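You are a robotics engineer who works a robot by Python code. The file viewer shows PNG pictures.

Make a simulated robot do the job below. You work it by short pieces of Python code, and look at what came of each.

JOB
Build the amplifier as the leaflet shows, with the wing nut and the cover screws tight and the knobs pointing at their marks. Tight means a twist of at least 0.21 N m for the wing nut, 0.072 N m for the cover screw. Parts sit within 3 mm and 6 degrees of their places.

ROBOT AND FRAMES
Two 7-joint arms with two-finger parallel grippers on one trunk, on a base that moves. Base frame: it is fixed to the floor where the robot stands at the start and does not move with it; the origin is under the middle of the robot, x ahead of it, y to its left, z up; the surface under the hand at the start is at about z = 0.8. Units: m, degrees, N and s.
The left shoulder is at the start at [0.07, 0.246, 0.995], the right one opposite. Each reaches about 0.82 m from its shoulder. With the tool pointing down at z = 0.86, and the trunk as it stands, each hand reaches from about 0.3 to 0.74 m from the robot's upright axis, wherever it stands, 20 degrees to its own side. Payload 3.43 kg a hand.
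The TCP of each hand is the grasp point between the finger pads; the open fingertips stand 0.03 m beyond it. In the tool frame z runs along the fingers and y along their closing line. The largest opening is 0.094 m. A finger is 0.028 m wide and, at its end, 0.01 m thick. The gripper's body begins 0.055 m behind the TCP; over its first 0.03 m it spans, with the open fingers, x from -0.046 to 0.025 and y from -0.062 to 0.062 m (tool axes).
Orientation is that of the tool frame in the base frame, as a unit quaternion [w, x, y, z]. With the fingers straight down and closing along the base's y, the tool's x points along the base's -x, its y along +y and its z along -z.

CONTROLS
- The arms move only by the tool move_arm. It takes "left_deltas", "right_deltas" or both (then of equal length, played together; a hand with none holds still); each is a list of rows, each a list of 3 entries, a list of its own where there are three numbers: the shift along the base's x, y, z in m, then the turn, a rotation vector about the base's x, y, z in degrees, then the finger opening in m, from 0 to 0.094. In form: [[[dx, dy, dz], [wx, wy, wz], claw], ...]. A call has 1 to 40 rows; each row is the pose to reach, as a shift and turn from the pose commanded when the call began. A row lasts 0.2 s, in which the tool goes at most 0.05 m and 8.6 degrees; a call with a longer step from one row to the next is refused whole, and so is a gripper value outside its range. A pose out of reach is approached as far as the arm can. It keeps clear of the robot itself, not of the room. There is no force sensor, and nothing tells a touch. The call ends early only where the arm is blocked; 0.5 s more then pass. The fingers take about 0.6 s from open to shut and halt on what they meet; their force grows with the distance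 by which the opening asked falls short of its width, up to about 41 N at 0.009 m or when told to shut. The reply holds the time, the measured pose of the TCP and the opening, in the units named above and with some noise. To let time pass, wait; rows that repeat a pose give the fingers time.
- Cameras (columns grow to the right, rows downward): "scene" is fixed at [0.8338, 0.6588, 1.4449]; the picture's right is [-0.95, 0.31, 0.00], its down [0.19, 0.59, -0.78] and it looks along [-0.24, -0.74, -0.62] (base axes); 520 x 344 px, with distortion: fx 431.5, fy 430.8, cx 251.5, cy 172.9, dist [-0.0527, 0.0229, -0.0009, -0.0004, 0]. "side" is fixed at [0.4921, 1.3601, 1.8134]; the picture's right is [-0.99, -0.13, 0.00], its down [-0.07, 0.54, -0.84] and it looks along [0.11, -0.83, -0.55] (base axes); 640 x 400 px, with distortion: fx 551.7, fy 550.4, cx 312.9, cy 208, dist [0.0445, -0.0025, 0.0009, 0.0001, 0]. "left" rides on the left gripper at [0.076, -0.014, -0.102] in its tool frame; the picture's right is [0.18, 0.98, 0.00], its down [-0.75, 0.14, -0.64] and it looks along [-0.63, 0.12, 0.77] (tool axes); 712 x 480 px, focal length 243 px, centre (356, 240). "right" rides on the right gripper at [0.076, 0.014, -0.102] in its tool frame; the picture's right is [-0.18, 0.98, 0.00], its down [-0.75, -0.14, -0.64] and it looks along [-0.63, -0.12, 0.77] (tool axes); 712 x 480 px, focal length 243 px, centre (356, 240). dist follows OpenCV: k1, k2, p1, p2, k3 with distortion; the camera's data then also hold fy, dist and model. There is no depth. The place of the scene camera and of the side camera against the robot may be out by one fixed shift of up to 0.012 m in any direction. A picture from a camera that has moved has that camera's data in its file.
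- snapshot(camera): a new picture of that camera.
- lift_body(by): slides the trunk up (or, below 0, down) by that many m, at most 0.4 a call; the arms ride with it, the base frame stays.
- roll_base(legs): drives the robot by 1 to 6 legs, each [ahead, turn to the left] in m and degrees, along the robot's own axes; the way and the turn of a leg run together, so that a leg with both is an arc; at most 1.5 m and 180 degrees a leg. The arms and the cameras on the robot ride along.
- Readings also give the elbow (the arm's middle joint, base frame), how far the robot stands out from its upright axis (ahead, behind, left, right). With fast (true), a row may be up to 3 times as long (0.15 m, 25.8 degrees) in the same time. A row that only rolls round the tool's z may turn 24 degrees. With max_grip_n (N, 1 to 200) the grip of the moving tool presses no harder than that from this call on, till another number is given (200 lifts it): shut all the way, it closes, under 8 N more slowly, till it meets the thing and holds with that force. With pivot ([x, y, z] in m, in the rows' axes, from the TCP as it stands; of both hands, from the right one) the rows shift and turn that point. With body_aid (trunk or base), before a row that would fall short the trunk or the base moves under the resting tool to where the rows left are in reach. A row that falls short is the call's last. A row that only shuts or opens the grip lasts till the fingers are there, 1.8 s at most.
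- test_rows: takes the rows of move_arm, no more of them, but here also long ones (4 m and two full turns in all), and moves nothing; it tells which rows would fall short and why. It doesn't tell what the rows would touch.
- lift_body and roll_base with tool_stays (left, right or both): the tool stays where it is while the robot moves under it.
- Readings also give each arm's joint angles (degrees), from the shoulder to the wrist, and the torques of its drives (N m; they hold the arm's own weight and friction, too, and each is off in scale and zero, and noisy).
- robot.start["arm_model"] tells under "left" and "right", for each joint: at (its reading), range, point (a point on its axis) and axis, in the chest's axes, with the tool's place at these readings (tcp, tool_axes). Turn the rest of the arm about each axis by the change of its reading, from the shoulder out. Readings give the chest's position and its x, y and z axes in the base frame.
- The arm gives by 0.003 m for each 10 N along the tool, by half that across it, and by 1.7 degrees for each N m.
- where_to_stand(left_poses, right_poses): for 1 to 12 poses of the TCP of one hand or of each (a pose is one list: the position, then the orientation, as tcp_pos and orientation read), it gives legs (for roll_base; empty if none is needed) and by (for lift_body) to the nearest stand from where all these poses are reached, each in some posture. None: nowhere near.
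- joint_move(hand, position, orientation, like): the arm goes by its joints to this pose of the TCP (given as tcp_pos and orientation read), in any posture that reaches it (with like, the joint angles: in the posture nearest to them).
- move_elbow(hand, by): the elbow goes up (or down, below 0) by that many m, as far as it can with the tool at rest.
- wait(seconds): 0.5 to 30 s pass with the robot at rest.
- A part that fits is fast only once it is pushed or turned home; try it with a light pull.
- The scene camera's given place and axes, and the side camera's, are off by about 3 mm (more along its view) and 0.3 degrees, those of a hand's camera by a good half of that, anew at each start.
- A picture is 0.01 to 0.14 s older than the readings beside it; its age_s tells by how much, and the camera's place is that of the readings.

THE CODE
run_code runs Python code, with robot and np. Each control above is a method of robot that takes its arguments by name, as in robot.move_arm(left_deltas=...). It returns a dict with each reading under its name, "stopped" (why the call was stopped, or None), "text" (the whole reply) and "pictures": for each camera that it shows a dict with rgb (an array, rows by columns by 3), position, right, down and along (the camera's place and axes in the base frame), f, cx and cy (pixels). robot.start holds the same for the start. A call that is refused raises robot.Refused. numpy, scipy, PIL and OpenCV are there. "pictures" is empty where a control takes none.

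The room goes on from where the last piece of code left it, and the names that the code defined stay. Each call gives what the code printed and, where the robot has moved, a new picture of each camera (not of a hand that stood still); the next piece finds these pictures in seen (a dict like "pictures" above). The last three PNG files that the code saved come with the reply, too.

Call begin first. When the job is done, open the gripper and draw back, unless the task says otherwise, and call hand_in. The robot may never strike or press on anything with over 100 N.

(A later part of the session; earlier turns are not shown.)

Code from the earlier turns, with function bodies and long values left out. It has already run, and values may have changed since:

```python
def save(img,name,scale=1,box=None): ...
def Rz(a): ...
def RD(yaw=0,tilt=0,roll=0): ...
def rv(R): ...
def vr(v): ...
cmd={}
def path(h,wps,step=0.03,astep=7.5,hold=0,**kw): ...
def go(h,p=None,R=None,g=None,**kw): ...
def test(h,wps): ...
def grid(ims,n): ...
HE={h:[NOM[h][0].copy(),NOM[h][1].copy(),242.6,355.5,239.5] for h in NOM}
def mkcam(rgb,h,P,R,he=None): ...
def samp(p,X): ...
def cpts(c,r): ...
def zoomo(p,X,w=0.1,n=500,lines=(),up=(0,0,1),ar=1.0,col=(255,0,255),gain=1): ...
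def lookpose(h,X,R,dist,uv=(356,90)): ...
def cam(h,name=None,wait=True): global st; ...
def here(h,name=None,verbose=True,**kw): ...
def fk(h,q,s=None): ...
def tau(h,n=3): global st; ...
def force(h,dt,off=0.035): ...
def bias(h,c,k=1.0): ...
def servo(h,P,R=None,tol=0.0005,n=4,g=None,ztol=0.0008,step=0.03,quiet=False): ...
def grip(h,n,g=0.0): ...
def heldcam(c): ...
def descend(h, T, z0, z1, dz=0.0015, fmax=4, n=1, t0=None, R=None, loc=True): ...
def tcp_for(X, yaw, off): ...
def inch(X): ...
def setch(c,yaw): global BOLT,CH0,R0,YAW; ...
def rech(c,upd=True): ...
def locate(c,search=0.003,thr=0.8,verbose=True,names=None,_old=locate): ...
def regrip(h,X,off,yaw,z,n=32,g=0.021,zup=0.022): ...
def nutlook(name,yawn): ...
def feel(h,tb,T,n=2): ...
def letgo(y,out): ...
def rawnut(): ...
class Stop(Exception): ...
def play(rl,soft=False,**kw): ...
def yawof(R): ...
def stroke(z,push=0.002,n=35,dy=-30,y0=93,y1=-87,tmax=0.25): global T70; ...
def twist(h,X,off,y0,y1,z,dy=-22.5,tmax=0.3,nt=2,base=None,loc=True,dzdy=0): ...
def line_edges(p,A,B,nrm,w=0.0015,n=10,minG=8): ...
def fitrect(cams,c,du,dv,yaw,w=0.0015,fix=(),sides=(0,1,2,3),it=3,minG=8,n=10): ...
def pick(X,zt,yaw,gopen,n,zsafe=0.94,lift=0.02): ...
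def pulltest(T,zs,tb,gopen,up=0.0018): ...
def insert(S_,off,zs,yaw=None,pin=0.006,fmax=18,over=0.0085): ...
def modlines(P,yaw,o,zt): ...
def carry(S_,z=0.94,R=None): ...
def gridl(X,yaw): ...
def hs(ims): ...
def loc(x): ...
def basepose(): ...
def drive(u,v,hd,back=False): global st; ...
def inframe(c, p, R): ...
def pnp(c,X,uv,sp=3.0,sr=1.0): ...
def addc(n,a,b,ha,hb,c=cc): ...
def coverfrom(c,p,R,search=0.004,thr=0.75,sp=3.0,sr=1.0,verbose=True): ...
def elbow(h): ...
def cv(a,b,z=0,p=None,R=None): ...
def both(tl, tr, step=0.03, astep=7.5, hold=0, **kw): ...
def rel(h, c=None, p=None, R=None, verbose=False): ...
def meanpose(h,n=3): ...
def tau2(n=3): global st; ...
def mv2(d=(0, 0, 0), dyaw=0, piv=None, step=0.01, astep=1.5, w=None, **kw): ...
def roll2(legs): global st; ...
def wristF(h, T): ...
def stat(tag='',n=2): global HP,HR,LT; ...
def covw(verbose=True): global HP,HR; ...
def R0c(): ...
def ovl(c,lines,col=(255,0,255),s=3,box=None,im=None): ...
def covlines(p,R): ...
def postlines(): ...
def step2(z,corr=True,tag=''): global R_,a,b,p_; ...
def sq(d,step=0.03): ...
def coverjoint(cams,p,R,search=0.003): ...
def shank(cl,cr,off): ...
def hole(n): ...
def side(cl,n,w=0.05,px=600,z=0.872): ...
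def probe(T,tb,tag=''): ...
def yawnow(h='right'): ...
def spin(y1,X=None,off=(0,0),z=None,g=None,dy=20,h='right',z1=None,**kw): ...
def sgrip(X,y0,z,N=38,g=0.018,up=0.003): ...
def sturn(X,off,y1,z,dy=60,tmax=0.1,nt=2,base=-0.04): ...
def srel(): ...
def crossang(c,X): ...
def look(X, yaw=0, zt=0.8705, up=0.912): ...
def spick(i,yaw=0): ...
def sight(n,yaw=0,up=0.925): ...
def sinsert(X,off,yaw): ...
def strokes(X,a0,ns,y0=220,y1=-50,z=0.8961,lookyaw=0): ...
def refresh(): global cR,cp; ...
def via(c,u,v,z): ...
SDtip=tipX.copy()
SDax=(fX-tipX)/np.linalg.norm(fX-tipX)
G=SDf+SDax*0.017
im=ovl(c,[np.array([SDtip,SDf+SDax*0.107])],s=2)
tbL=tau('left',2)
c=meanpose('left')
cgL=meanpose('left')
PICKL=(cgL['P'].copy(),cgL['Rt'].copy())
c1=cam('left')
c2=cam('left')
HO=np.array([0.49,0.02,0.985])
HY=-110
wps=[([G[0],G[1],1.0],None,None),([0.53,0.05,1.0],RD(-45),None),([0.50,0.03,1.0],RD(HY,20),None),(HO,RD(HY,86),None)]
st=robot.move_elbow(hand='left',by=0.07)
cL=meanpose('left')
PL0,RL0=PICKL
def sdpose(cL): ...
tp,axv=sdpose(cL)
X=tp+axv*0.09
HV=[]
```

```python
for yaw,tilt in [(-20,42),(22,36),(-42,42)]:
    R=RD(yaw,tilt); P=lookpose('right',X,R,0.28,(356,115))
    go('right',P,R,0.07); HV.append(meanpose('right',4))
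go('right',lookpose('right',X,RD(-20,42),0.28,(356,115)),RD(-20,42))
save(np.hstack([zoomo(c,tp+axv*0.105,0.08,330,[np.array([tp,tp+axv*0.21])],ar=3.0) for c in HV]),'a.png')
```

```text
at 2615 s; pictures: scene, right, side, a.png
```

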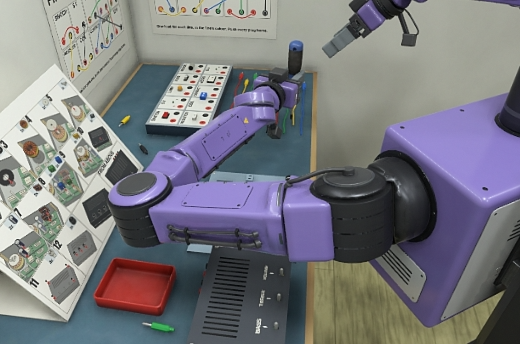

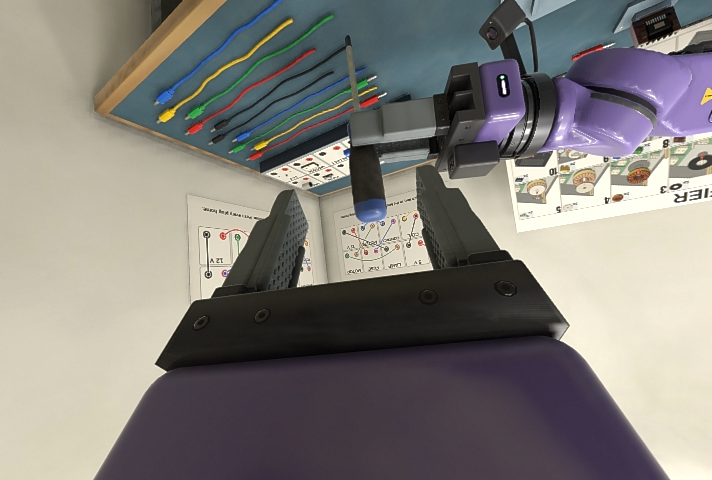

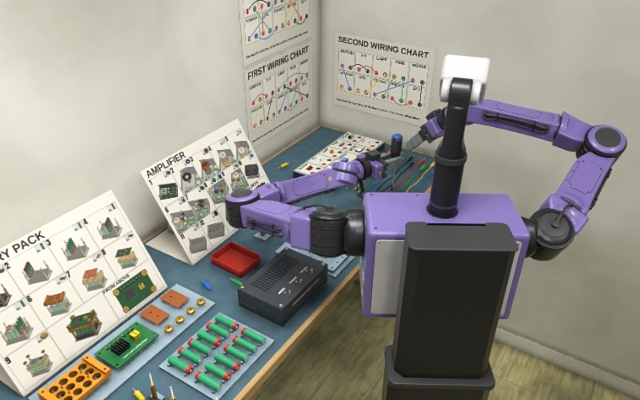

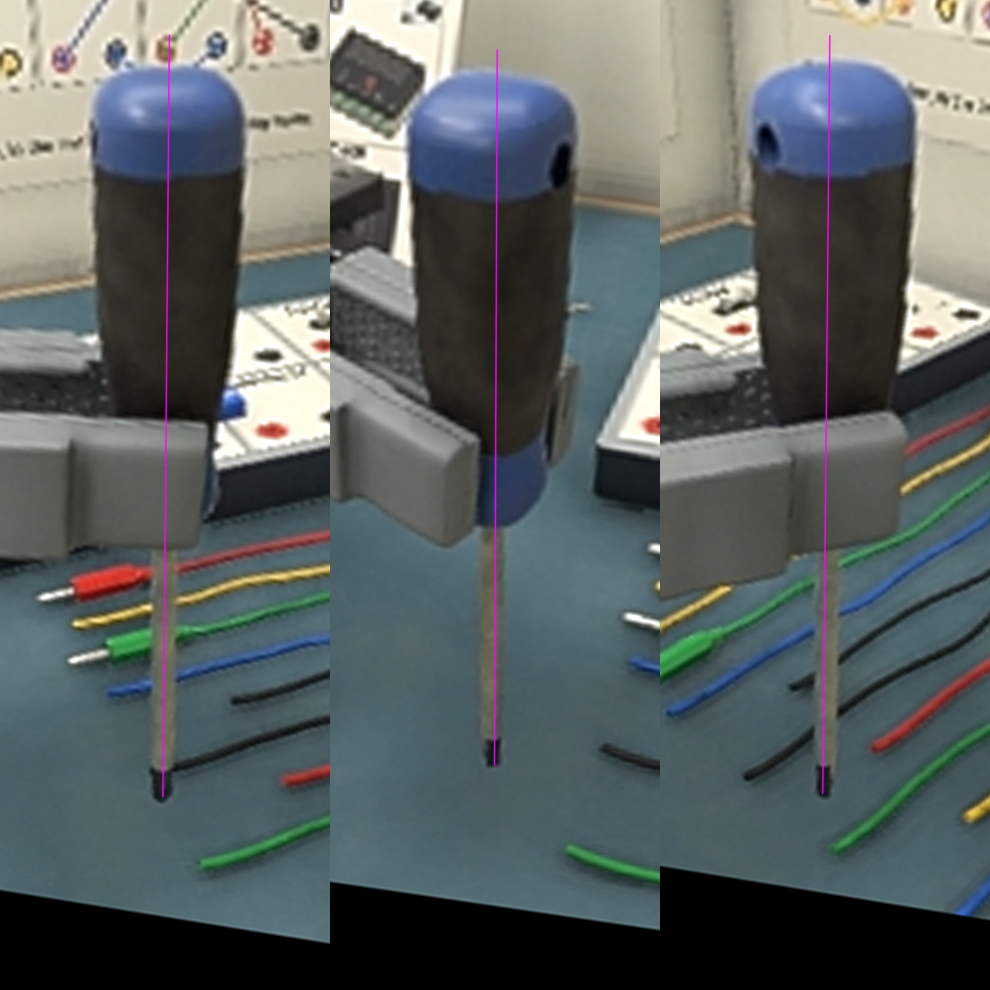

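```python
tpw=tp+[-0.0012,0.00035,0]
Ral=vr(np.degrees(np.cross([0,0,1],axv)))@RD(-20)
go('right',cmd['right'][0]+[0,0,0.04]); go('right',tpw+axv*0.265,Ral,0.056)
c=meanpose('right',4); print(np.round((c['P']-cmd['right'][0])*1000,2),np.round(rv(c['Rt']@Ral.T),2)); bias('right',c,0.7)
go('right',tpw+axv*0.235,Ral,step=0.015)
c=meanpose('right',4); print(np.round((c['P']-cmd['right'][0])*1000,2),np.round(rv(c['Rt']@Ral.T),2),st['right_joint angles']); bias('right',c,0.5)
im=ovl(c,[np.array([tpw,tpw+axv*0.2])]+cpts(tpw+axv*0.19,0.016),s=3); save(im[:900,650:1500],'a.png')
```

```text
STOPPED None ['right hand out of reach, approached as far as the arm can: row 6 (row 6: the arm is stretched; short by 0.006 m and 2.0 degrees)']
Traceback (most recent call last):
  File "code169", line 3, in <module>
    go('right',cmd['right'][0]+[0,0,0.04]); go('right',tpw+axv*0.265,Ral,0.056)
                                            ~~^^^^^^^^^^^^^^^^^^^^^^^^^^^^^^^^^
  File "code5", line 57, in go
    def go(h,p=None,R=None,g=None,**kw): return path(h,[(p,R,g)],**kw)
                                                ~~~~^^^^^^^^^^^^^^^^^^
  File "code5", line 56, in path
    return play({h:rows},**kw)
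  File "code63", line 6, in play
    if not ok and not soft: raise Stop()
                            ^^^^^^^^^^^^
Stop
at 2617 s; pictures: scene, right, side
```

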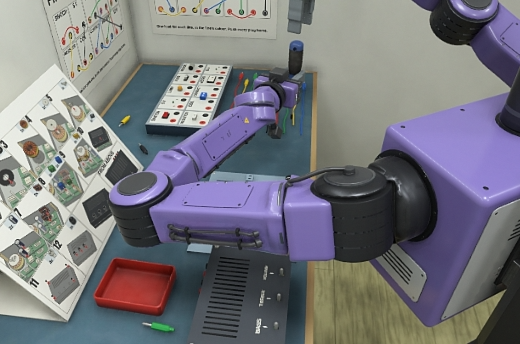

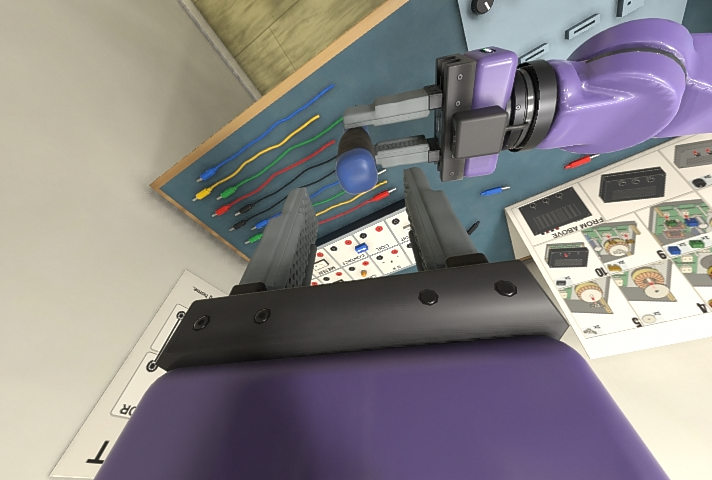

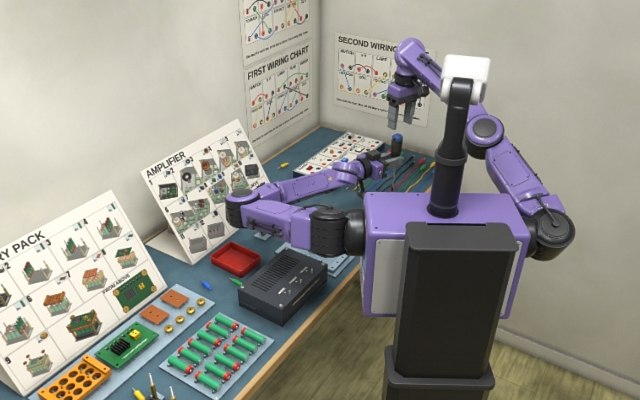

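```python
go('right',cmd['right'][0]+[-0.02,0.01,0.0])
st=robot.lift_body(by=0.08,tool_stays='both'); print(st['stopped'],[l for l in st['text'].split('\n') if 'short' in l or 'keep' in l])
for h in ('left','right'):
    c=meanpose(h,4); print(h,np.round((c['P']-cmd[h][0])*1000,1)); bias(h,c)
    if h=='left': cL2=c
print(elbow('left'),st['left_joint angles'],st['chest position'])
tp2,axv=sdpose(cL2); print(np.round(tp2*1000,1),np.round(axv,4))
tpw=tp2+[-0.0012,0.00035,0]
Ral=vr(np.degrees(np.cross([0,0,1],axv)))@RD(-20)
go('right',tpw+axv*0.26,Ral,0.056)
c=meanpose('right',4); print(np.round((c['P']-cmd['right'][0])*1000,2),np.round(rv(c['Rt']@Ral.T),2)); bias('right',c,0.7)
go('right',tpw+axv*0.238,Ral,step=0.015)
c=meanpose('right',4); print(np.round((c['P']-cmd['right'][0])*1000,2),np.round(rv(c['Rt']@Ral.T),2),st['right_joint angles']); bias('right',c,0.5)
im=ovl(c,[np.array([tpw,tpw+axv*0.2])]+cpts(tpw+axv*0.19,0.016),s=3); save(im[:900,650:1500],'a.png')
```

```text
None []
left [ 0.8 -0.3  1.6]
right [ 0.5 -0.9 -0.9]
[0.6603 0.5165 1.0197] [49.8, 51.2, 112.8, 110.2, -157.5, -4.7, 44.1] [0.3398, 0.3687, 1.1403]
[483.6  -0.7 864.5] [ 0.0007 -0.0043  1.    ]
[-1.22 -0.57  0.01] [ 0.01 -0.05  0.09]
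[-0.62  1.05 -0.04] [ 0.06 -0.02  0.08] [113.4, -4.9, 74.7, 43.7, -21.9, -117.5, 47.7]
at 2630 s; pictures: scene, right, left, side, a.png
```

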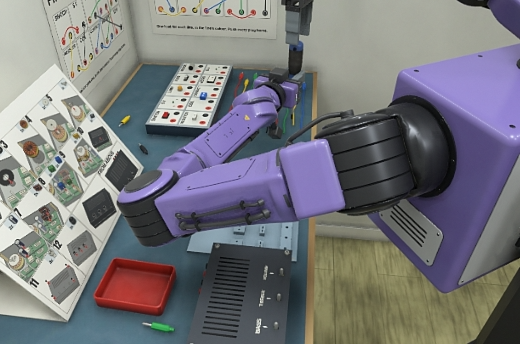

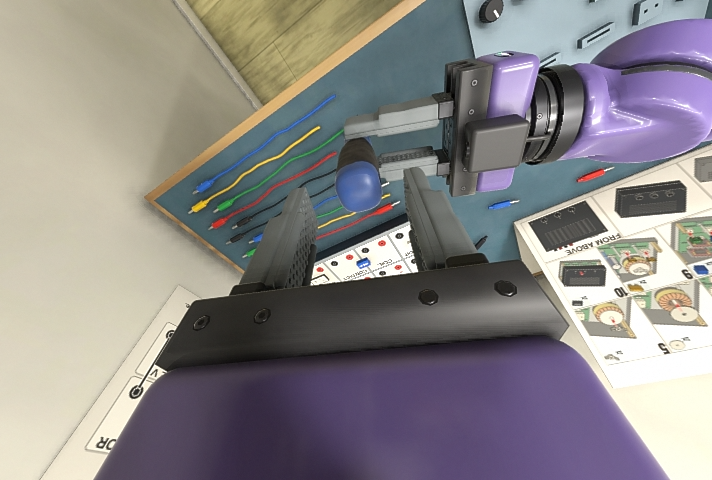

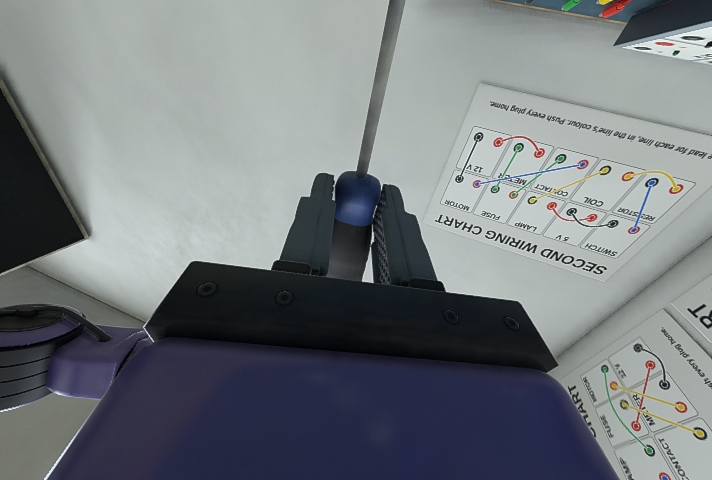

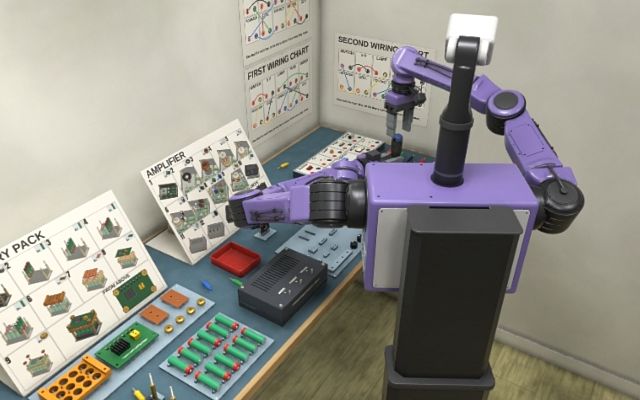

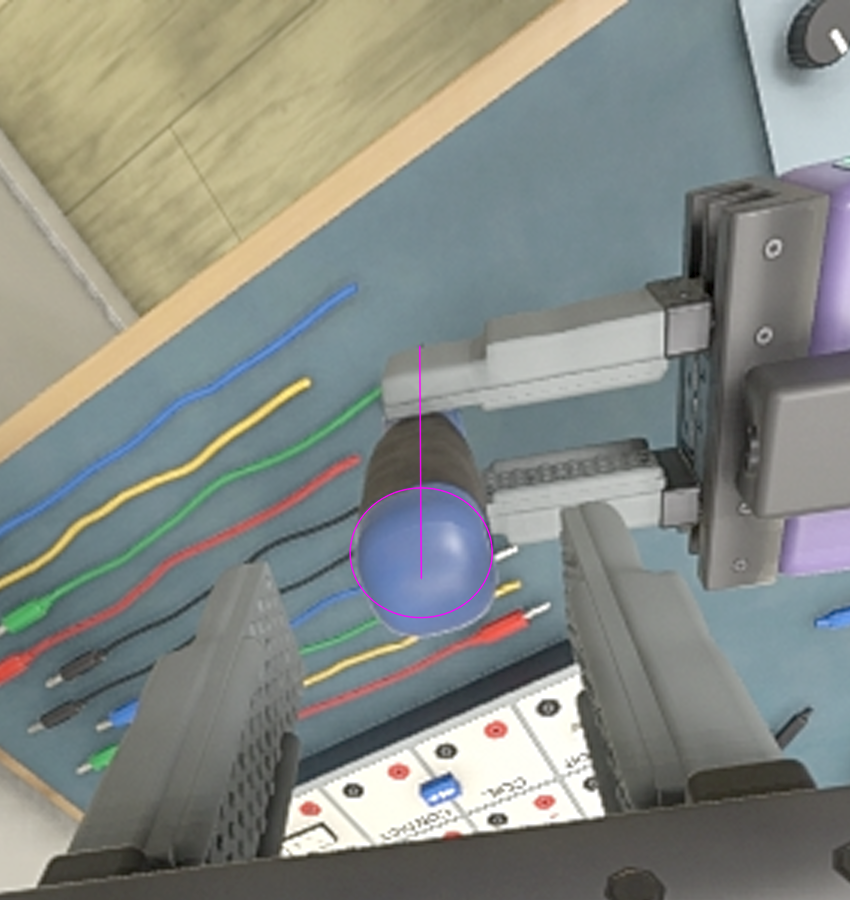

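```python
tpw=tpw+Ral[:,1]*0.0010
go('right',tpw+axv*0.20,Ral,step=0.012); c=meanpose('right',3); bias('right',c,0.5)
go('right',tpw+axv*0.178,Ral,step=0.008); c0=meanpose('right',4); print(np.round(Ral.T@(c0['P']-cmd['right'][0])*1000,2),np.round(rv(c0['Rt']@Ral.T),2))
TB=tau2(3)
grip('right',41); T=tau2(2); print(np.round(force('right',T['right']-TB['right']),1),np.round(force('left',T['left']-TB['left']),1))
cgR=meanpose('right',4); cgL2=meanpose('left',4)
HAND=(cgL2['Rt'].T@(cgR['P']-cgL2['P']),cgL2['Rt'].T@cgR['Rt']); print(HAND[0]*1000)
save(np.hstack([c0['rgb'][:300,230:480],cgR['rgb'][:300,230:480]]),'a.png',scale=2)
```

```text
[-0.37 -0.52  1.07] [ 0.06 -0.01  0.06]
gap 0.0301
[-1.6  0.8  0.5 -0.3] [ 2.   1.6  0.3 -0. ]
[-57.4346  -0.2079  17.4869]
at 2644 s; pictures: scene, right, side, a.png
```

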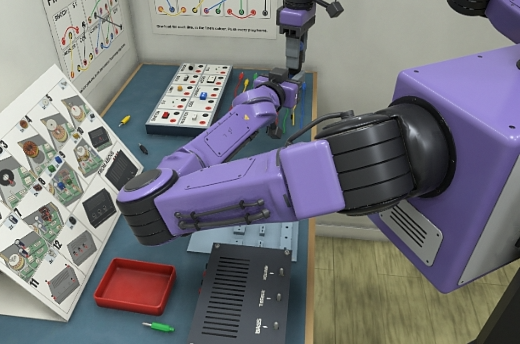

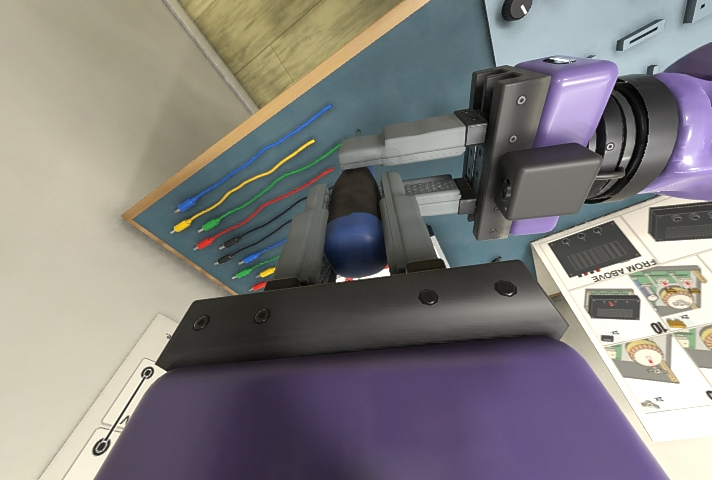

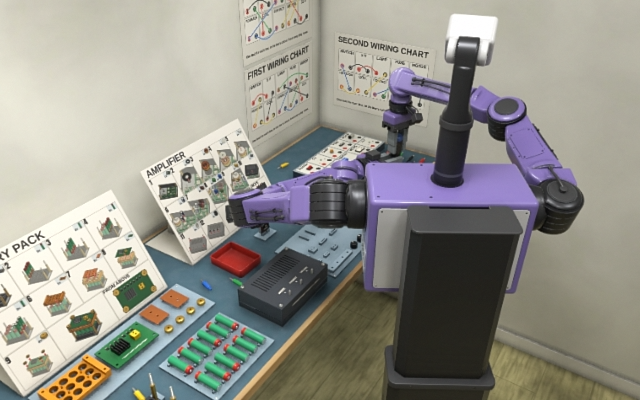

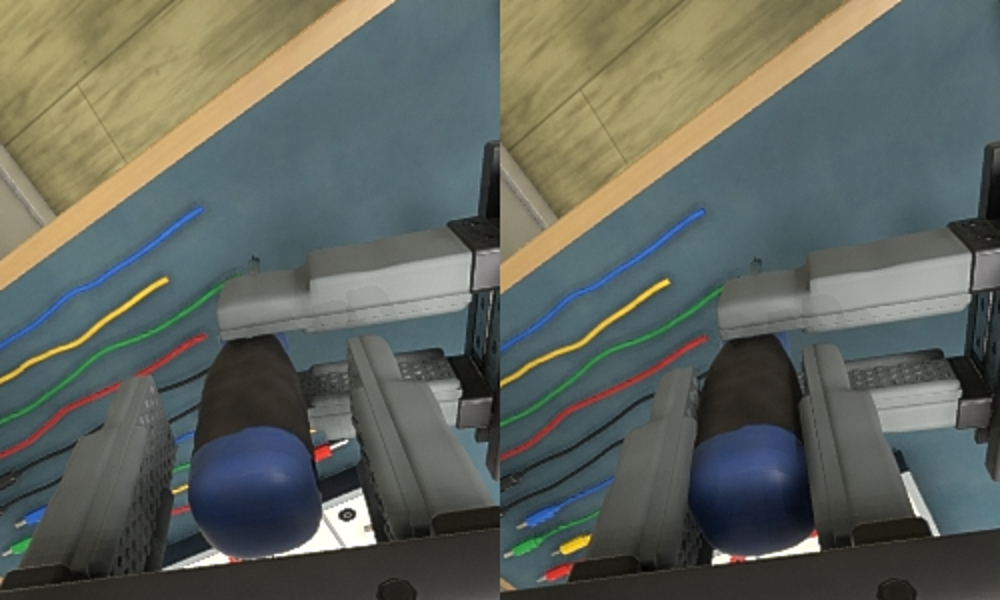

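```python
go('left',None,None,0.07,hold=2); c=cam('right'); print(c['gap'])
go('left',cmd['left'][0]-cmd['left'][1][:,2]*0.06,step=0.015); print(st['left_joint angles'],elbow('left'))
go('right',cmd['right'][0]+[-0.01,0.0,0.07],step=0.02)
cr=meanpose('right',3); cl=meanpose('left',3); print(cr['P'],cl['P'],st['right_joint angles'],st['right_finger_gap'])
TIPT=np.array([0,-0.0004,0.178])
def sdl(cr): return [np.array([cr['P']+cr['Rt']@TIPT*[1,1,1],cr['P']+cr['Rt']@[0,-0.0004,0.05]])]
Xt=cr['P']+cr['Rt']@TIPT
save(hs([zoomo(cl,Xt+[0,0,0.008],0.04,500,sdl(cr)),zoomo(cr,Xt+[0,0,0.02],0.06,500,sdl(cr))]),'a.png')
```

```text
0.03
[42.1, 62.9, 118.9, 119.8, -157.0, -1.6, 43.3] [0.6693 0.5786 1.0372]
[ 0.475  -0.001   1.1125] [0.5111 0.0769 0.9913] [115.7, -3.9, 72.8, 45.3, -19.0, -117.9, 48.3] 0.03
at 2651 s; pictures: scene, right, left, side, a.png
```

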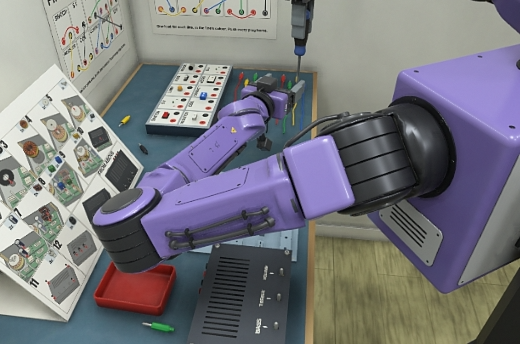

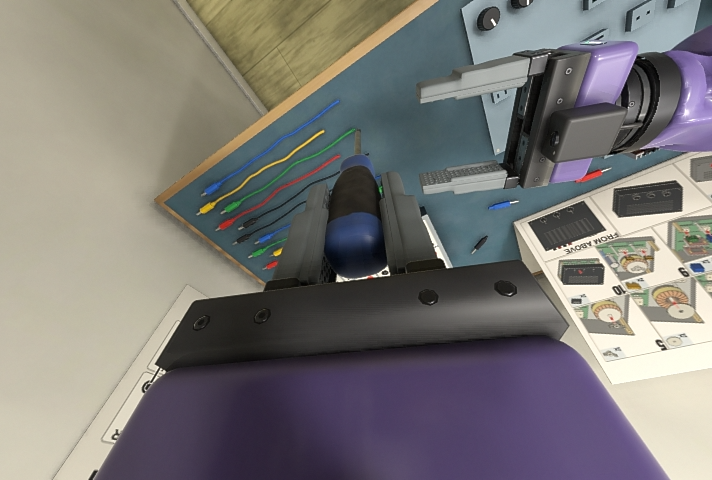

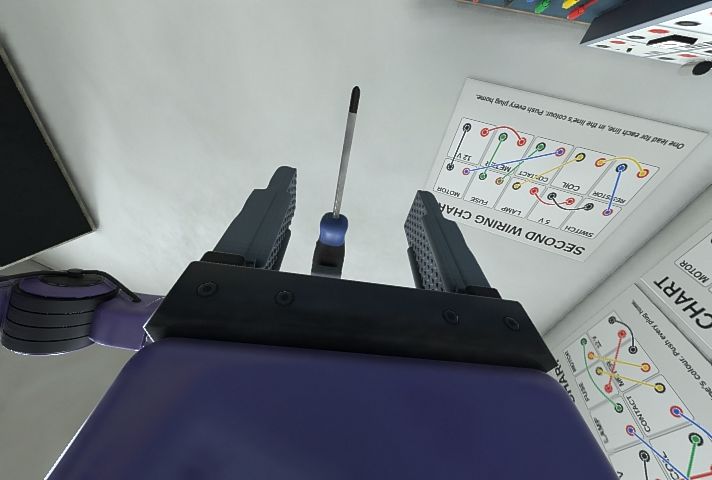

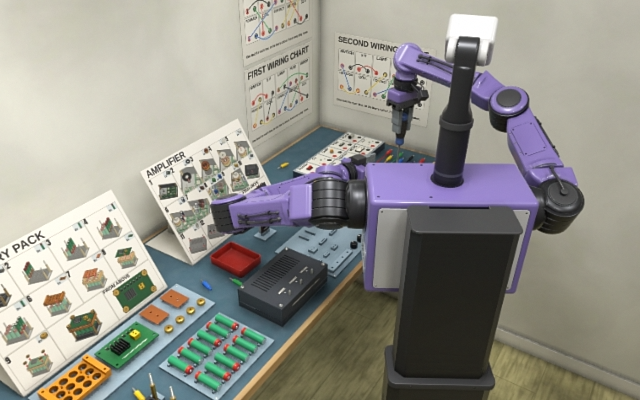

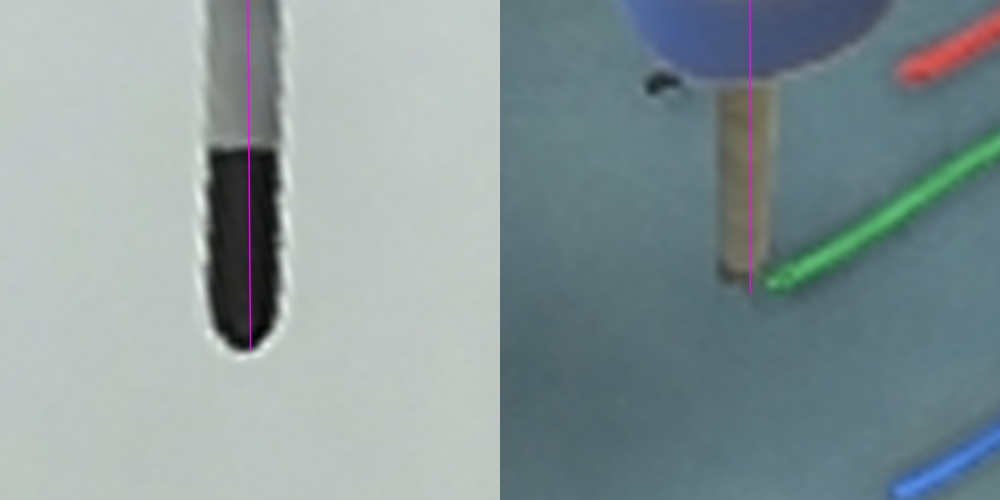

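```python
go('right',[0.465,0.005,1.105],RD(-20))
SP=[]
for y in range(-20,171,15):
    spin(y,dy=8); cr=meanpose('right',2); cl_=cam('left',wait=False); k=mkcam(cl_['rgb'],'left',cl['P'],cl['Rt']); SP.append((cr,k))
spin(-20,dy=8)
def tipprof(cr,k,zs):
    out=[]
    for z in zs:
        X=cr['P']+cr['Rt']@[0,0,z]; d=X-k['position']; ex=np.cross(d,[0,0,1]); ex/=np.linalg.norm(ex)
        s=np.linspace(-0.007,0.007,141); I=samp(k,X+s[:,None]*ex).mean(-1); bg=(I[:15].mean()+I[-15:].mean())/2; lo=np.sort(I)[:15].mean()
        w=np.clip((bg-I)/(bg-lo),0,1); out.append(((w*s).sum()/w.sum()*1000,w.sum()*0.1,cr['Rt'].T@ex))
    return out
A=[];bb=[]
for cr,k in SP:
    o=tipprof(cr,k,[0.168,0.174,0.1755,0.1765]); print(round(yawof(cr['Rt'])),[(round(a,2),round(w,2)) for a,w,_ in o],round(np.degrees(np.arctan2(o[0][2][1],o[0][2][0]))))
    A.append([o[0][2][0],o[0][2][1],1]); bb.append(o[0][0])
x,res,_,_=np.linalg.lstsq(np.array(A),np.array(bb),rcond=None); print(x,np.std(np.array(A)@x-bb))
save(grid([zoomo(k,cr['P']+cr['Rt']@[0,0,0.171],0.016,240,gain=2.5) for cr,k in SP],7),'a.png')
```

```text
-20 [(np.float64(-0.22), np.float32(5.19)), (np.float64(-0.22), np.float32(5.32)), (np.float64(-0.22), np.float32(5.09)), (np.float64(-0.24), np.float32(4.62))] 1
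-5 [(np.float64(-1.22), np.float32(5.1)), (np.float64(-1.17), np.float32(5.05)), (np.float64(-1.19), np.float32(4.81)), (np.float64(-1.21), np.float32(4.5))] 16
10 [(np.float64(-0.53), np.float32(4.22)), (np.float64(-0.38), np.float32(4.34)), (np.float64(-0.47), np.float32(4.21)), (np.float64(-0.43), np.float32(3.9))] 31
24 [(np.float64(-0.76), np.float32(4.51)), (np.float64(-0.74), np.float32(4.47)), (np.float64(-0.83), np.float32(4.38)), (np.float64(-0.82), np.float32(4.04))] 46
40 [(np.float64(0.95), np.float32(5.0)), (np.float64(0.9), np.float32(5.37)), (np.float64(0.86), np.float32(4.93)), (np.float64(0.86), np.float32(4.44))] 60
55 [(np.float64(0.59), np.float32(5.52)), (np.float64(0.56), np.float32(5.36)), (np.float64(0.64), np.float32(5.33)), (np.float64(0.63), np.float32(4.79))] 76
70 [(np.float64(1.34), np.float32(5.47)), (np.float64(1.37), np.float32(5.56)), (np.float64(1.39), np.float32(5.08)), (np.float64(1.35), np.float32(4.5))] 91
85 [(np.float64(1.44), np.float32(5.03)), (np.float64(1.59), np.float32(4.99)), (np.float64(1.65), np.float32(4.71)), (np.float64(1.65), np.float32(4.31))] 105
100 [(np.float64(2.41), np.float32(4.17)), (np.float64(2.48), np.float32(4.35)), (np.float64(2.54), np.float32(4.32)), (np.float64(2.58), np.float32(3.82))] 120
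115 [(np.float64(2.84), np.float32(4.67)), (np.float64(2.88), np.float32(4.69)), (np.float64(2.77), np.float32(4.37)), (np.float64(2.77), np.float32(4.17))] 136
129 [(np.float64(2.31), np.float32(5.39)), (np.float64(2.46), np.float32(5.35)), (np.float64(2.45), np.float32(5.1)), (np.float64(2.4), np.float32(4.89))] 150
144 [(np.float64(2.72), np.float32(5.31)), (np.float64(2.62), np.float32(5.37)), (np.float64(2.64), np.float32(5.19)), (np.float64(2.58), np.float32(4.65))] 165
160 [(np.float64(2.48), np.float32(5.48)), (np.float64(2.66), np.float32(5.23)), (np.float64(2.44), np.float32(5.16)), (np.float64(2.5), np.float32(4.56))] -180
[-1.784   0.3516  0.8884] 0.397359858762331
at 2681 s; pictures: scene, right, side, a.png
```

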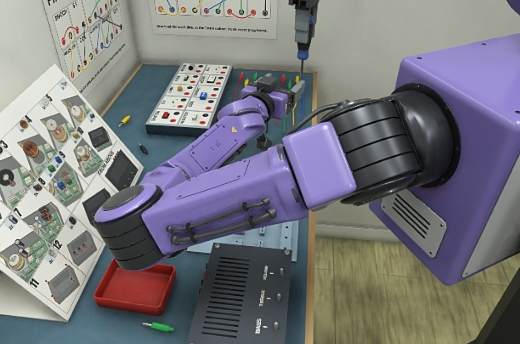

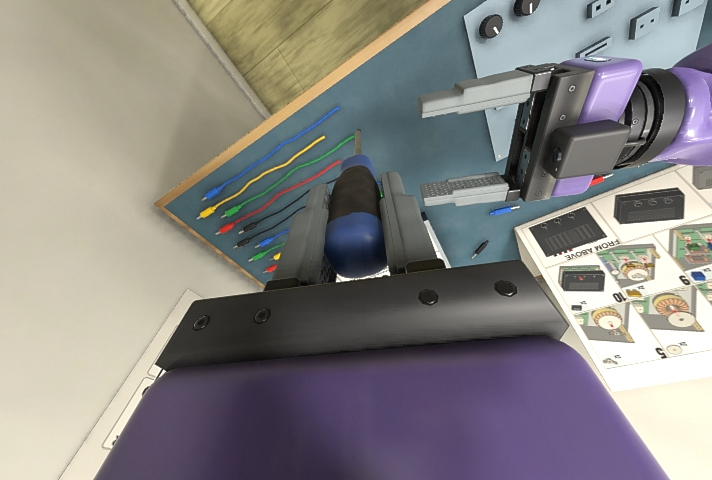

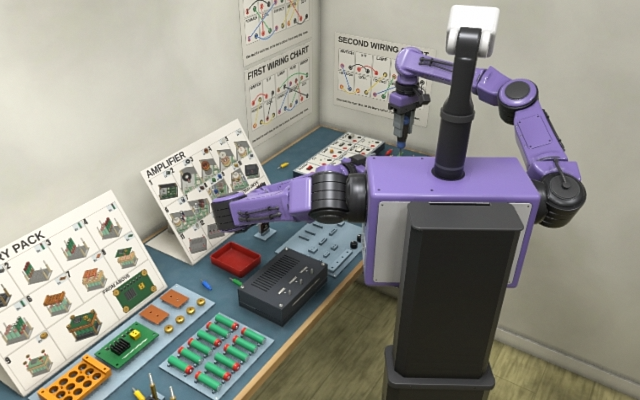

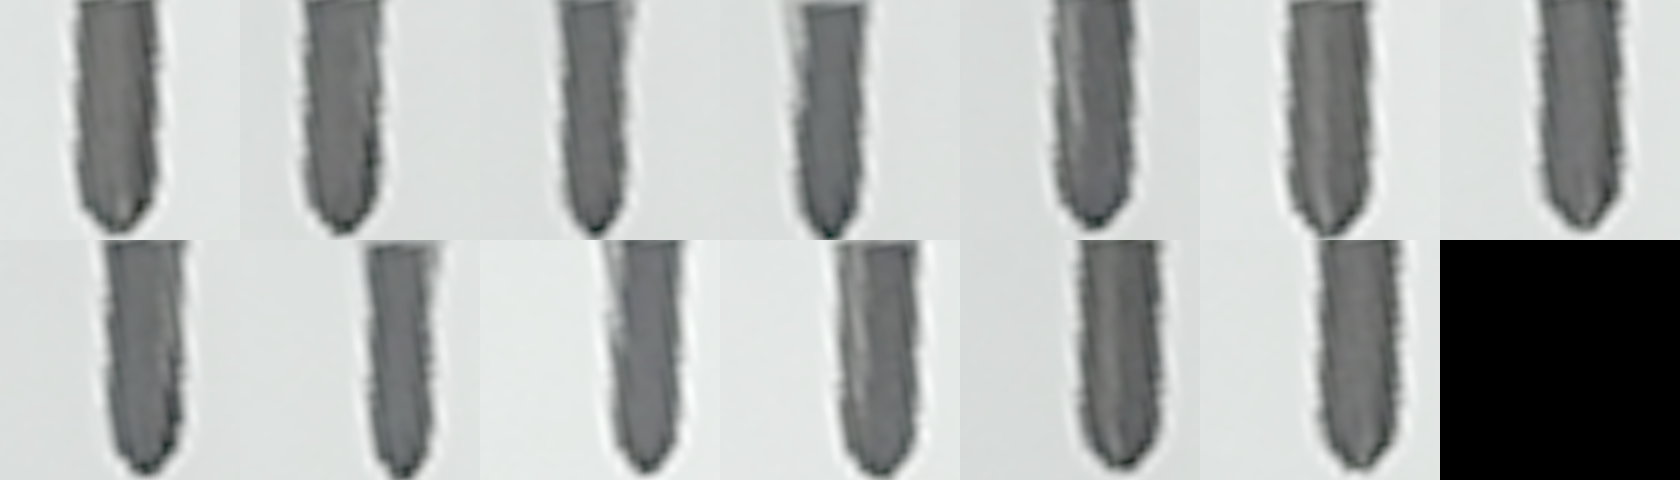

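```python
TIPT=np.array([-0.0016,0.0005,0.178]); BL=8.5
u0,v0,h0=basepose(); Q=Rz(h0); B=np.array([u0,v0,0])
go('right',B+Q@[0.47,-0.02,1.12],RD(-30))
print(test('left',[([0.53,0.10,1.03],RD(-100,50),None),(B+Q@[0.45,0.26,1.06],RD(h0-20,10),None)]))
go('left',[0.52,0.09,1.02],RD(-105,65),astep=5); print(st['left_joint angles'],elbow('left'))
go('left',[0.53,0.12,1.04],RD(-100,35),astep=5); print(st['left_joint angles'],elbow('left'))
go('left',B+Q@[0.43,0.27,1.06],RD(h0-20,10),astep=5); print(st['left_joint angles'],elbow('left'))
```

```text
every row is in reach
[79.7, 68.4, 90.7, 125.9, -119.7, -26.2, 37.4] [0.6866 0.5715 1.1328]
[96.7, 61.6, 89.1, 122.7, -78.3, -70.5, 42.4] [0.6883 0.5331 1.1757]
[113.1, 74.3, 82.4, 125.3, -46.9, -108.9, 66.1] [0.6807 0.6048 1.19  ]
at 2687 s; pictures: scene, right, left, side
```

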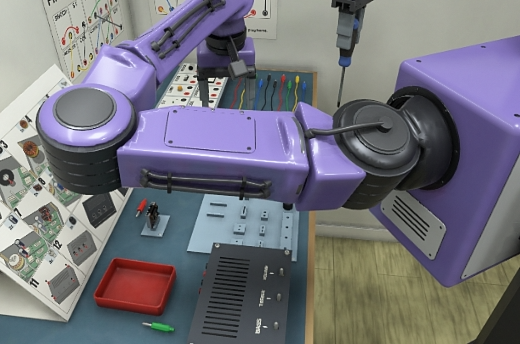

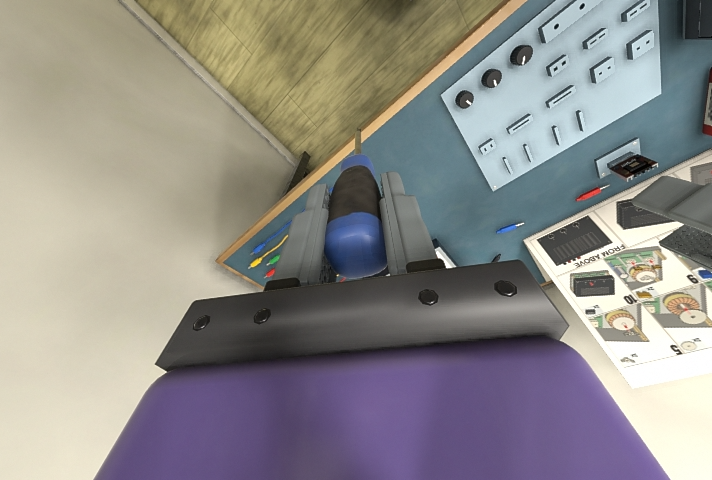

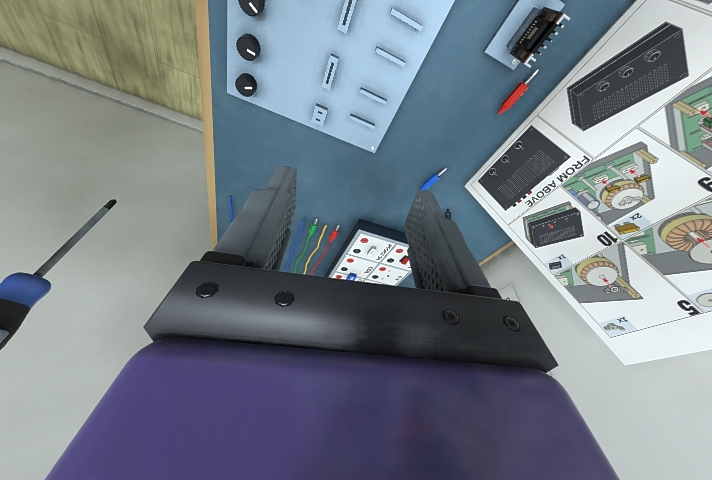

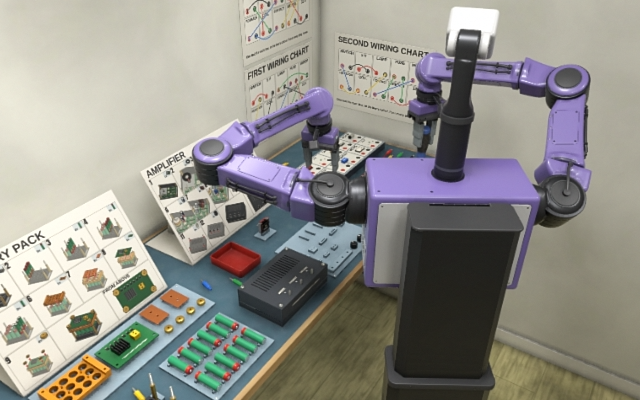

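```python
roll2([[-0.14,0],[0,59]])
for h in ('left','right'):
    c=meanpose(h); bias(h,c)
print(cmd['left'][0],cmd['right'][0],st['chest position'])
go('left',[0.47,0.90,1.05],RD(-60,30),0.094)
SX={'FL':np.array([0.47778,0.63974,0]),'RR':np.array([0.59717,0.4459,0]),'RL':np.array([0.59937,0.6375,0]),'FR':np.array([0.47444,0.44746,0])}
SA={'FL':24.0,'RR':3.9,'RL':32.8,'FR':1.2}
def tippose(X,z,yaw): return np.array([X[0],X[1],z])-RD(yaw)@TIPT
def tipof(c): return c['P']+c['Rt']@TIPT
go('right',tippose(SX['FL'],0.92,15),RD(15)); c=here('right'); print(np.round(tipof(c)*1000,2),st['right_joint angles'])
```

```text
None []
base [ 0.081  0.595 -2.1  ]
[0.519  0.8463 1.0595] [0.5523 0.5554 1.1201] [0.3259, 0.5053, 1.1534]
locate n 35 / 38 med 0.19 corr [-0.73 -0.65 -0.75 -0.14  0.59  0.68] sd [0.22 0.2  0.21]
[475.25 640.08 918.58] [134.3, 7.6, 69.4, 96.6, -19.7, -90.3, 84.5]
at 2699 s; pictures: scene, right, left, side
```

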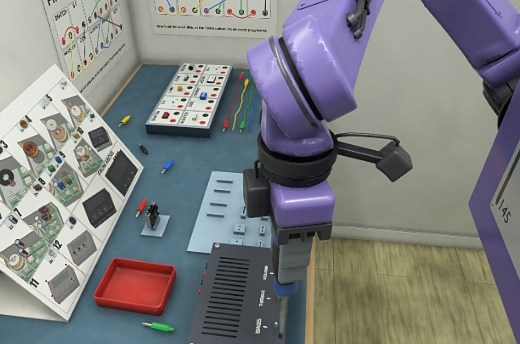

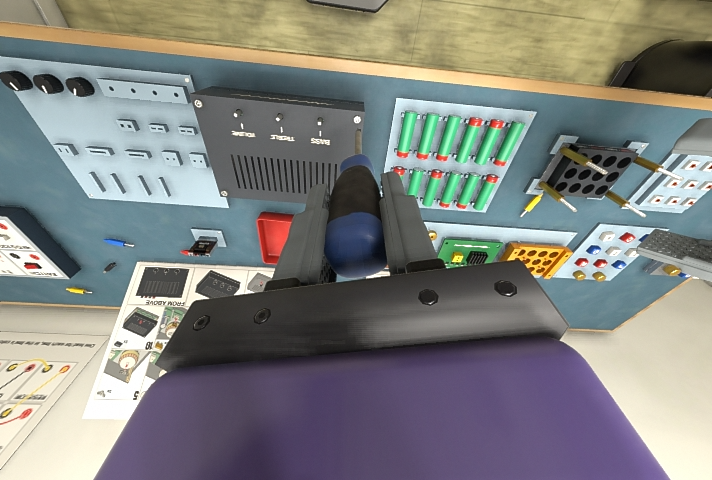

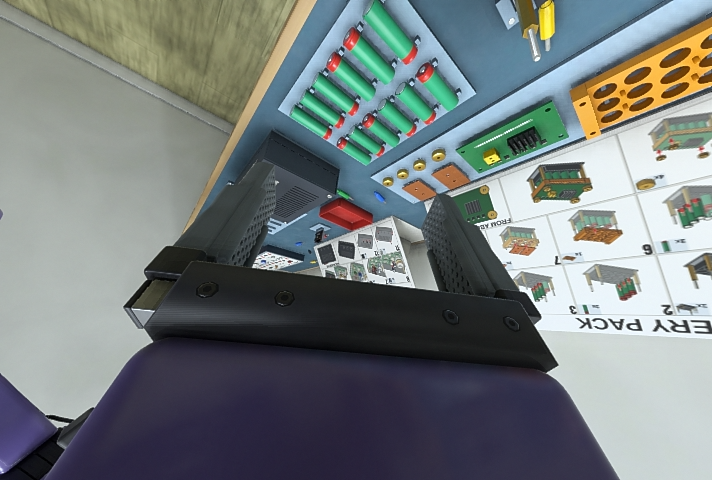

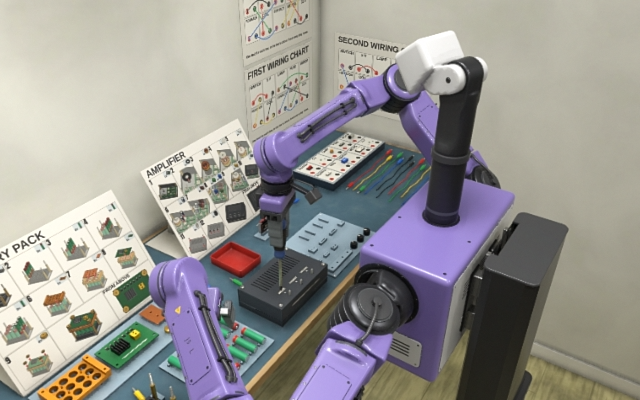

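```python
bias('right',c)
def observe(n,yaw=-85,tilt=52,d=0.2):
    RL=RD(yaw,tilt); X=SX[n]+[0,0,0.872]; PL=lookpose('left',X,RL,d,(356,105)); print('obs',np.round(PL,3),'cam',np.round(PL+RL@HE['left'][0],3),'tips',np.round(PL+RL[:,2]*0.03,3))
    return PL,RL
PL,RL=observe('FL')
path('left',[(PL-RL[:,2]*0.08,RL,None),(PL,RL,None)])
go('right',tippose(SX['FL'],0.89,105),RD(105))
def t7s(n):
    global st
    o=[st['right_joint torques'][6]]
    for i in range(n): st=robot.wait(seconds=0.5); o.append(st['right_joint torques'][6])
    return np.array(o)
Bs=[]
for k in range(10):
    y=105-6*(k+1); go('right',tippose(SX['FL'],0.89,y),RD(y)); Bs.append(t7s(5))
Bs=np.array(Bs); print(Bs.mean(0).round(3),Bs.mean().round(4),Bs.std().round(3))
```

```text
obs [0.479 0.692 0.961] cam [0.455 0.816 0.964] tips [0.482 0.668 0.942]
[-0.027 -0.049 -0.036 -0.033 -0.044 -0.041] -0.0383 0.029
at 2737 s; pictures: scene, right, left, side
```

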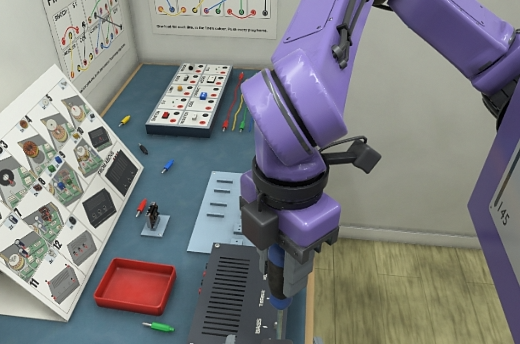

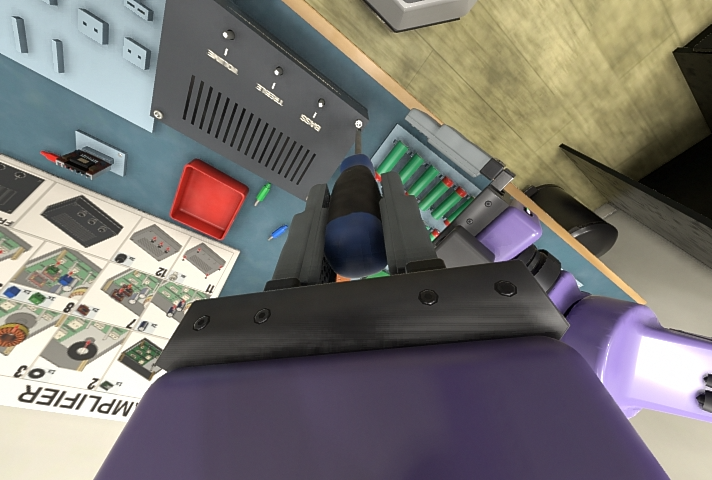

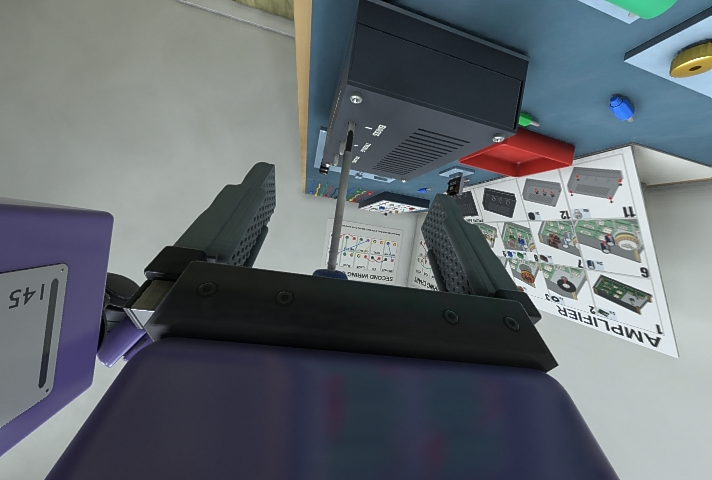

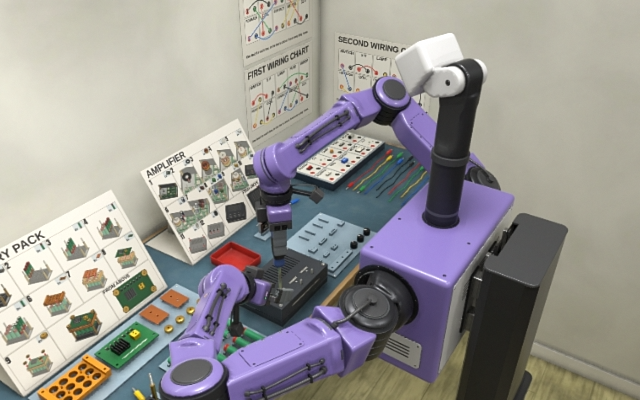

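```python
B7=-0.038
def tipservo(X,z,yaw,n=5,tol=0.0005,quiet=False):
    go('right',tippose(X,z,yaw),RD(yaw),step=0.01)
    for i in range(n):
        c=here('right',verbose=False); e=tipof(c)-[X[0],X[1],z]
        if not quiet: print('  tip e',np.round(e*1000,2),'n',c['n'],'rot',np.round(rv(c['Rt']@RD(yaw).T),2))
        cmd['right'][0]=cmd['right'][0]+e*(0.8 if np.linalg.norm(e)>0.002 else 0.5)
        if np.linalg.norm(e[:2])<tol and abs(e[2])<0.001 or i==n-1: break
        go('right',tippose(X,z,yaw),RD(yaw))
    return c
def lview(n,c=None,w=0.025,px=450):
    cl=here('left',verbose=False); L=cpts(SX[n]+[0,0,0.8698],0.0039)
    if c is not None: L=L+[np.array([tipof(c),tipof(c)-c['Rt'][:,2]*0.02])]
    return zoomo(cl,SX[n]+[0,0,0.873],w,px,L,gain=1.5)
go('right',tippose(SX['FL'],0.885,105.5),RD(105.5))
c=tipservo(SX['FL'],0.879,105.5,n=2); c=tipservo(SX['FL'],0.8735,105.5)
save(hs([lview('FL',c),zoomo(c,SX['FL']+[0,0,0.872],0.03,450,cpts(SX['FL']+[0,0,0.8698],0.0039),up=(1,0,0))]),'a.png')
```

```text
tip e [ 0.28 -0.74  0.74] n 26 rot [ 0.07  0.07 -0.29]
  tip e [ 0.42 -0.54  1.28] n 25 rot [ 0.04  0.04 -0.28]
  tip e [ 0.7   0.56 -0.18] n 24 rot [ 0.02  0.06 -0.28]
  tip e [ 0.08 -0.44  0.43] n 24 rot [ 0.09  0.05 -0.31]
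at 2744 s; pictures: scene, right, side, a.png
```

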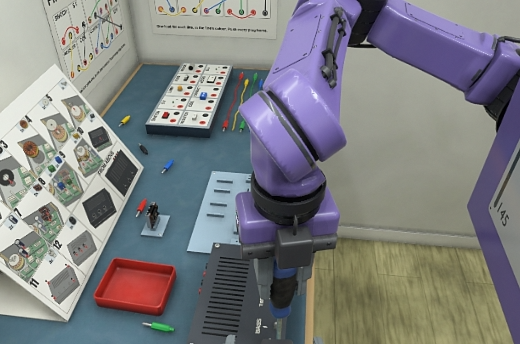

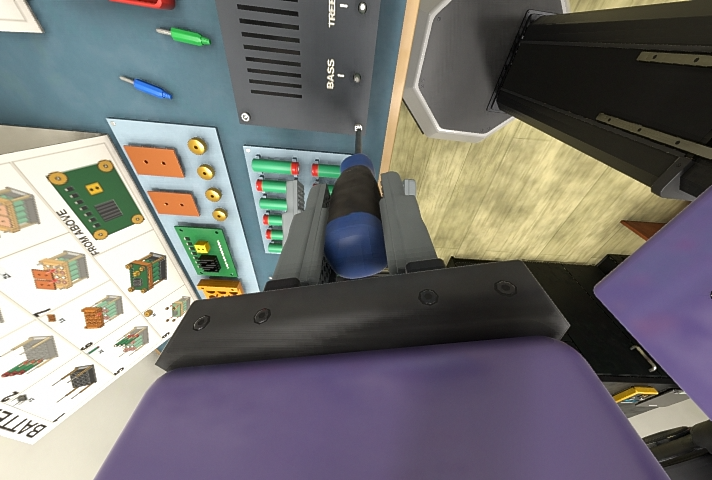

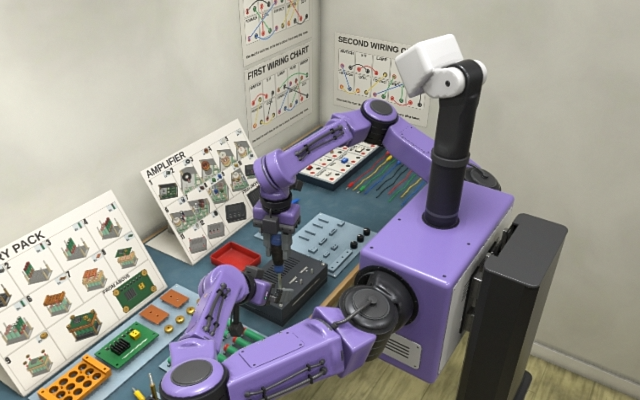

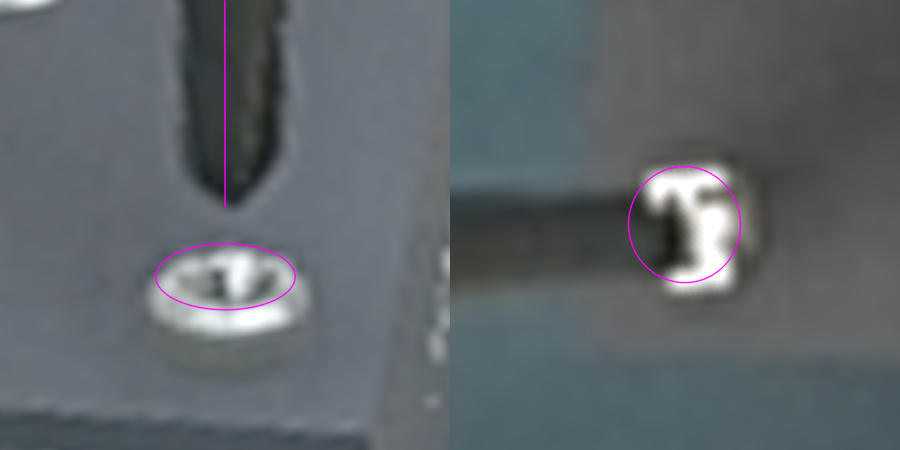

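```python
def tprobe(n,tb,k=1):
    c=here('right',verbose=False); F=force('right',(np.array(st['right_joint torques'])+tau('right',k)*k)/(k+1)-tb,0.178)
    print(' cmd z %.1f'%((cmd['right'][0]+cmd['right'][1]@TIPT)[2]*1000),'tip',np.round((tipof(c)-SX[n])*1000,2),'F',np.round(F,2),'n',c['n'],'gap',c['gap']); return c,F
def engage(n,yaw,fmax=9):
    tb=tau('right',3)
    for z in np.arange(0.8715,0.860,-0.0016):
        go('right',tippose(SX[n],z,yaw),RD(yaw)); c,F=tprobe(n,tb)
        if F[2]>fmax: break
    return tb,c,z
tb,c,zc=engage('FL',105.5)
save(lview('FL',c),'a.png')
```

```text
cmd z 871.5 tip [  0.1    0.77 871.72] F [ 0.14  0.06  0.07 -0.  ] n 24 gap 0.03
 cmd z 869.9 tip [  0.73  -0.   869.34] F [-0.13 -0.2   0.73 -0.  ] n 24 gap 0.03
 cmd z 868.3 tip [  0.27  -0.34 867.86] F [0.06 0.21 0.29 0.  ] n 24 gap 0.03
 cmd z 866.7 tip [  0.2    0.07 866.8 ] F [-0.08  0.47  0.03 -0.  ] n 24 gap 0.03
 cmd z 865.1 tip [  0.27   0.07 866.51] F [-0.    0.39  3.84  0.01] n 24 gap 0.03
 cmd z 863.5 tip [  0.28   0.07 866.58] F [-0.23  0.15  7.52  0.01] n 24 gap 0.03
 cmd z 861.9 tip [  0.27   0.1  866.58] F [-0.08 -0.24 12.47  0.02] n 24 gap 0.03
at 2757 s; pictures: scene, right, side, a.png
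```

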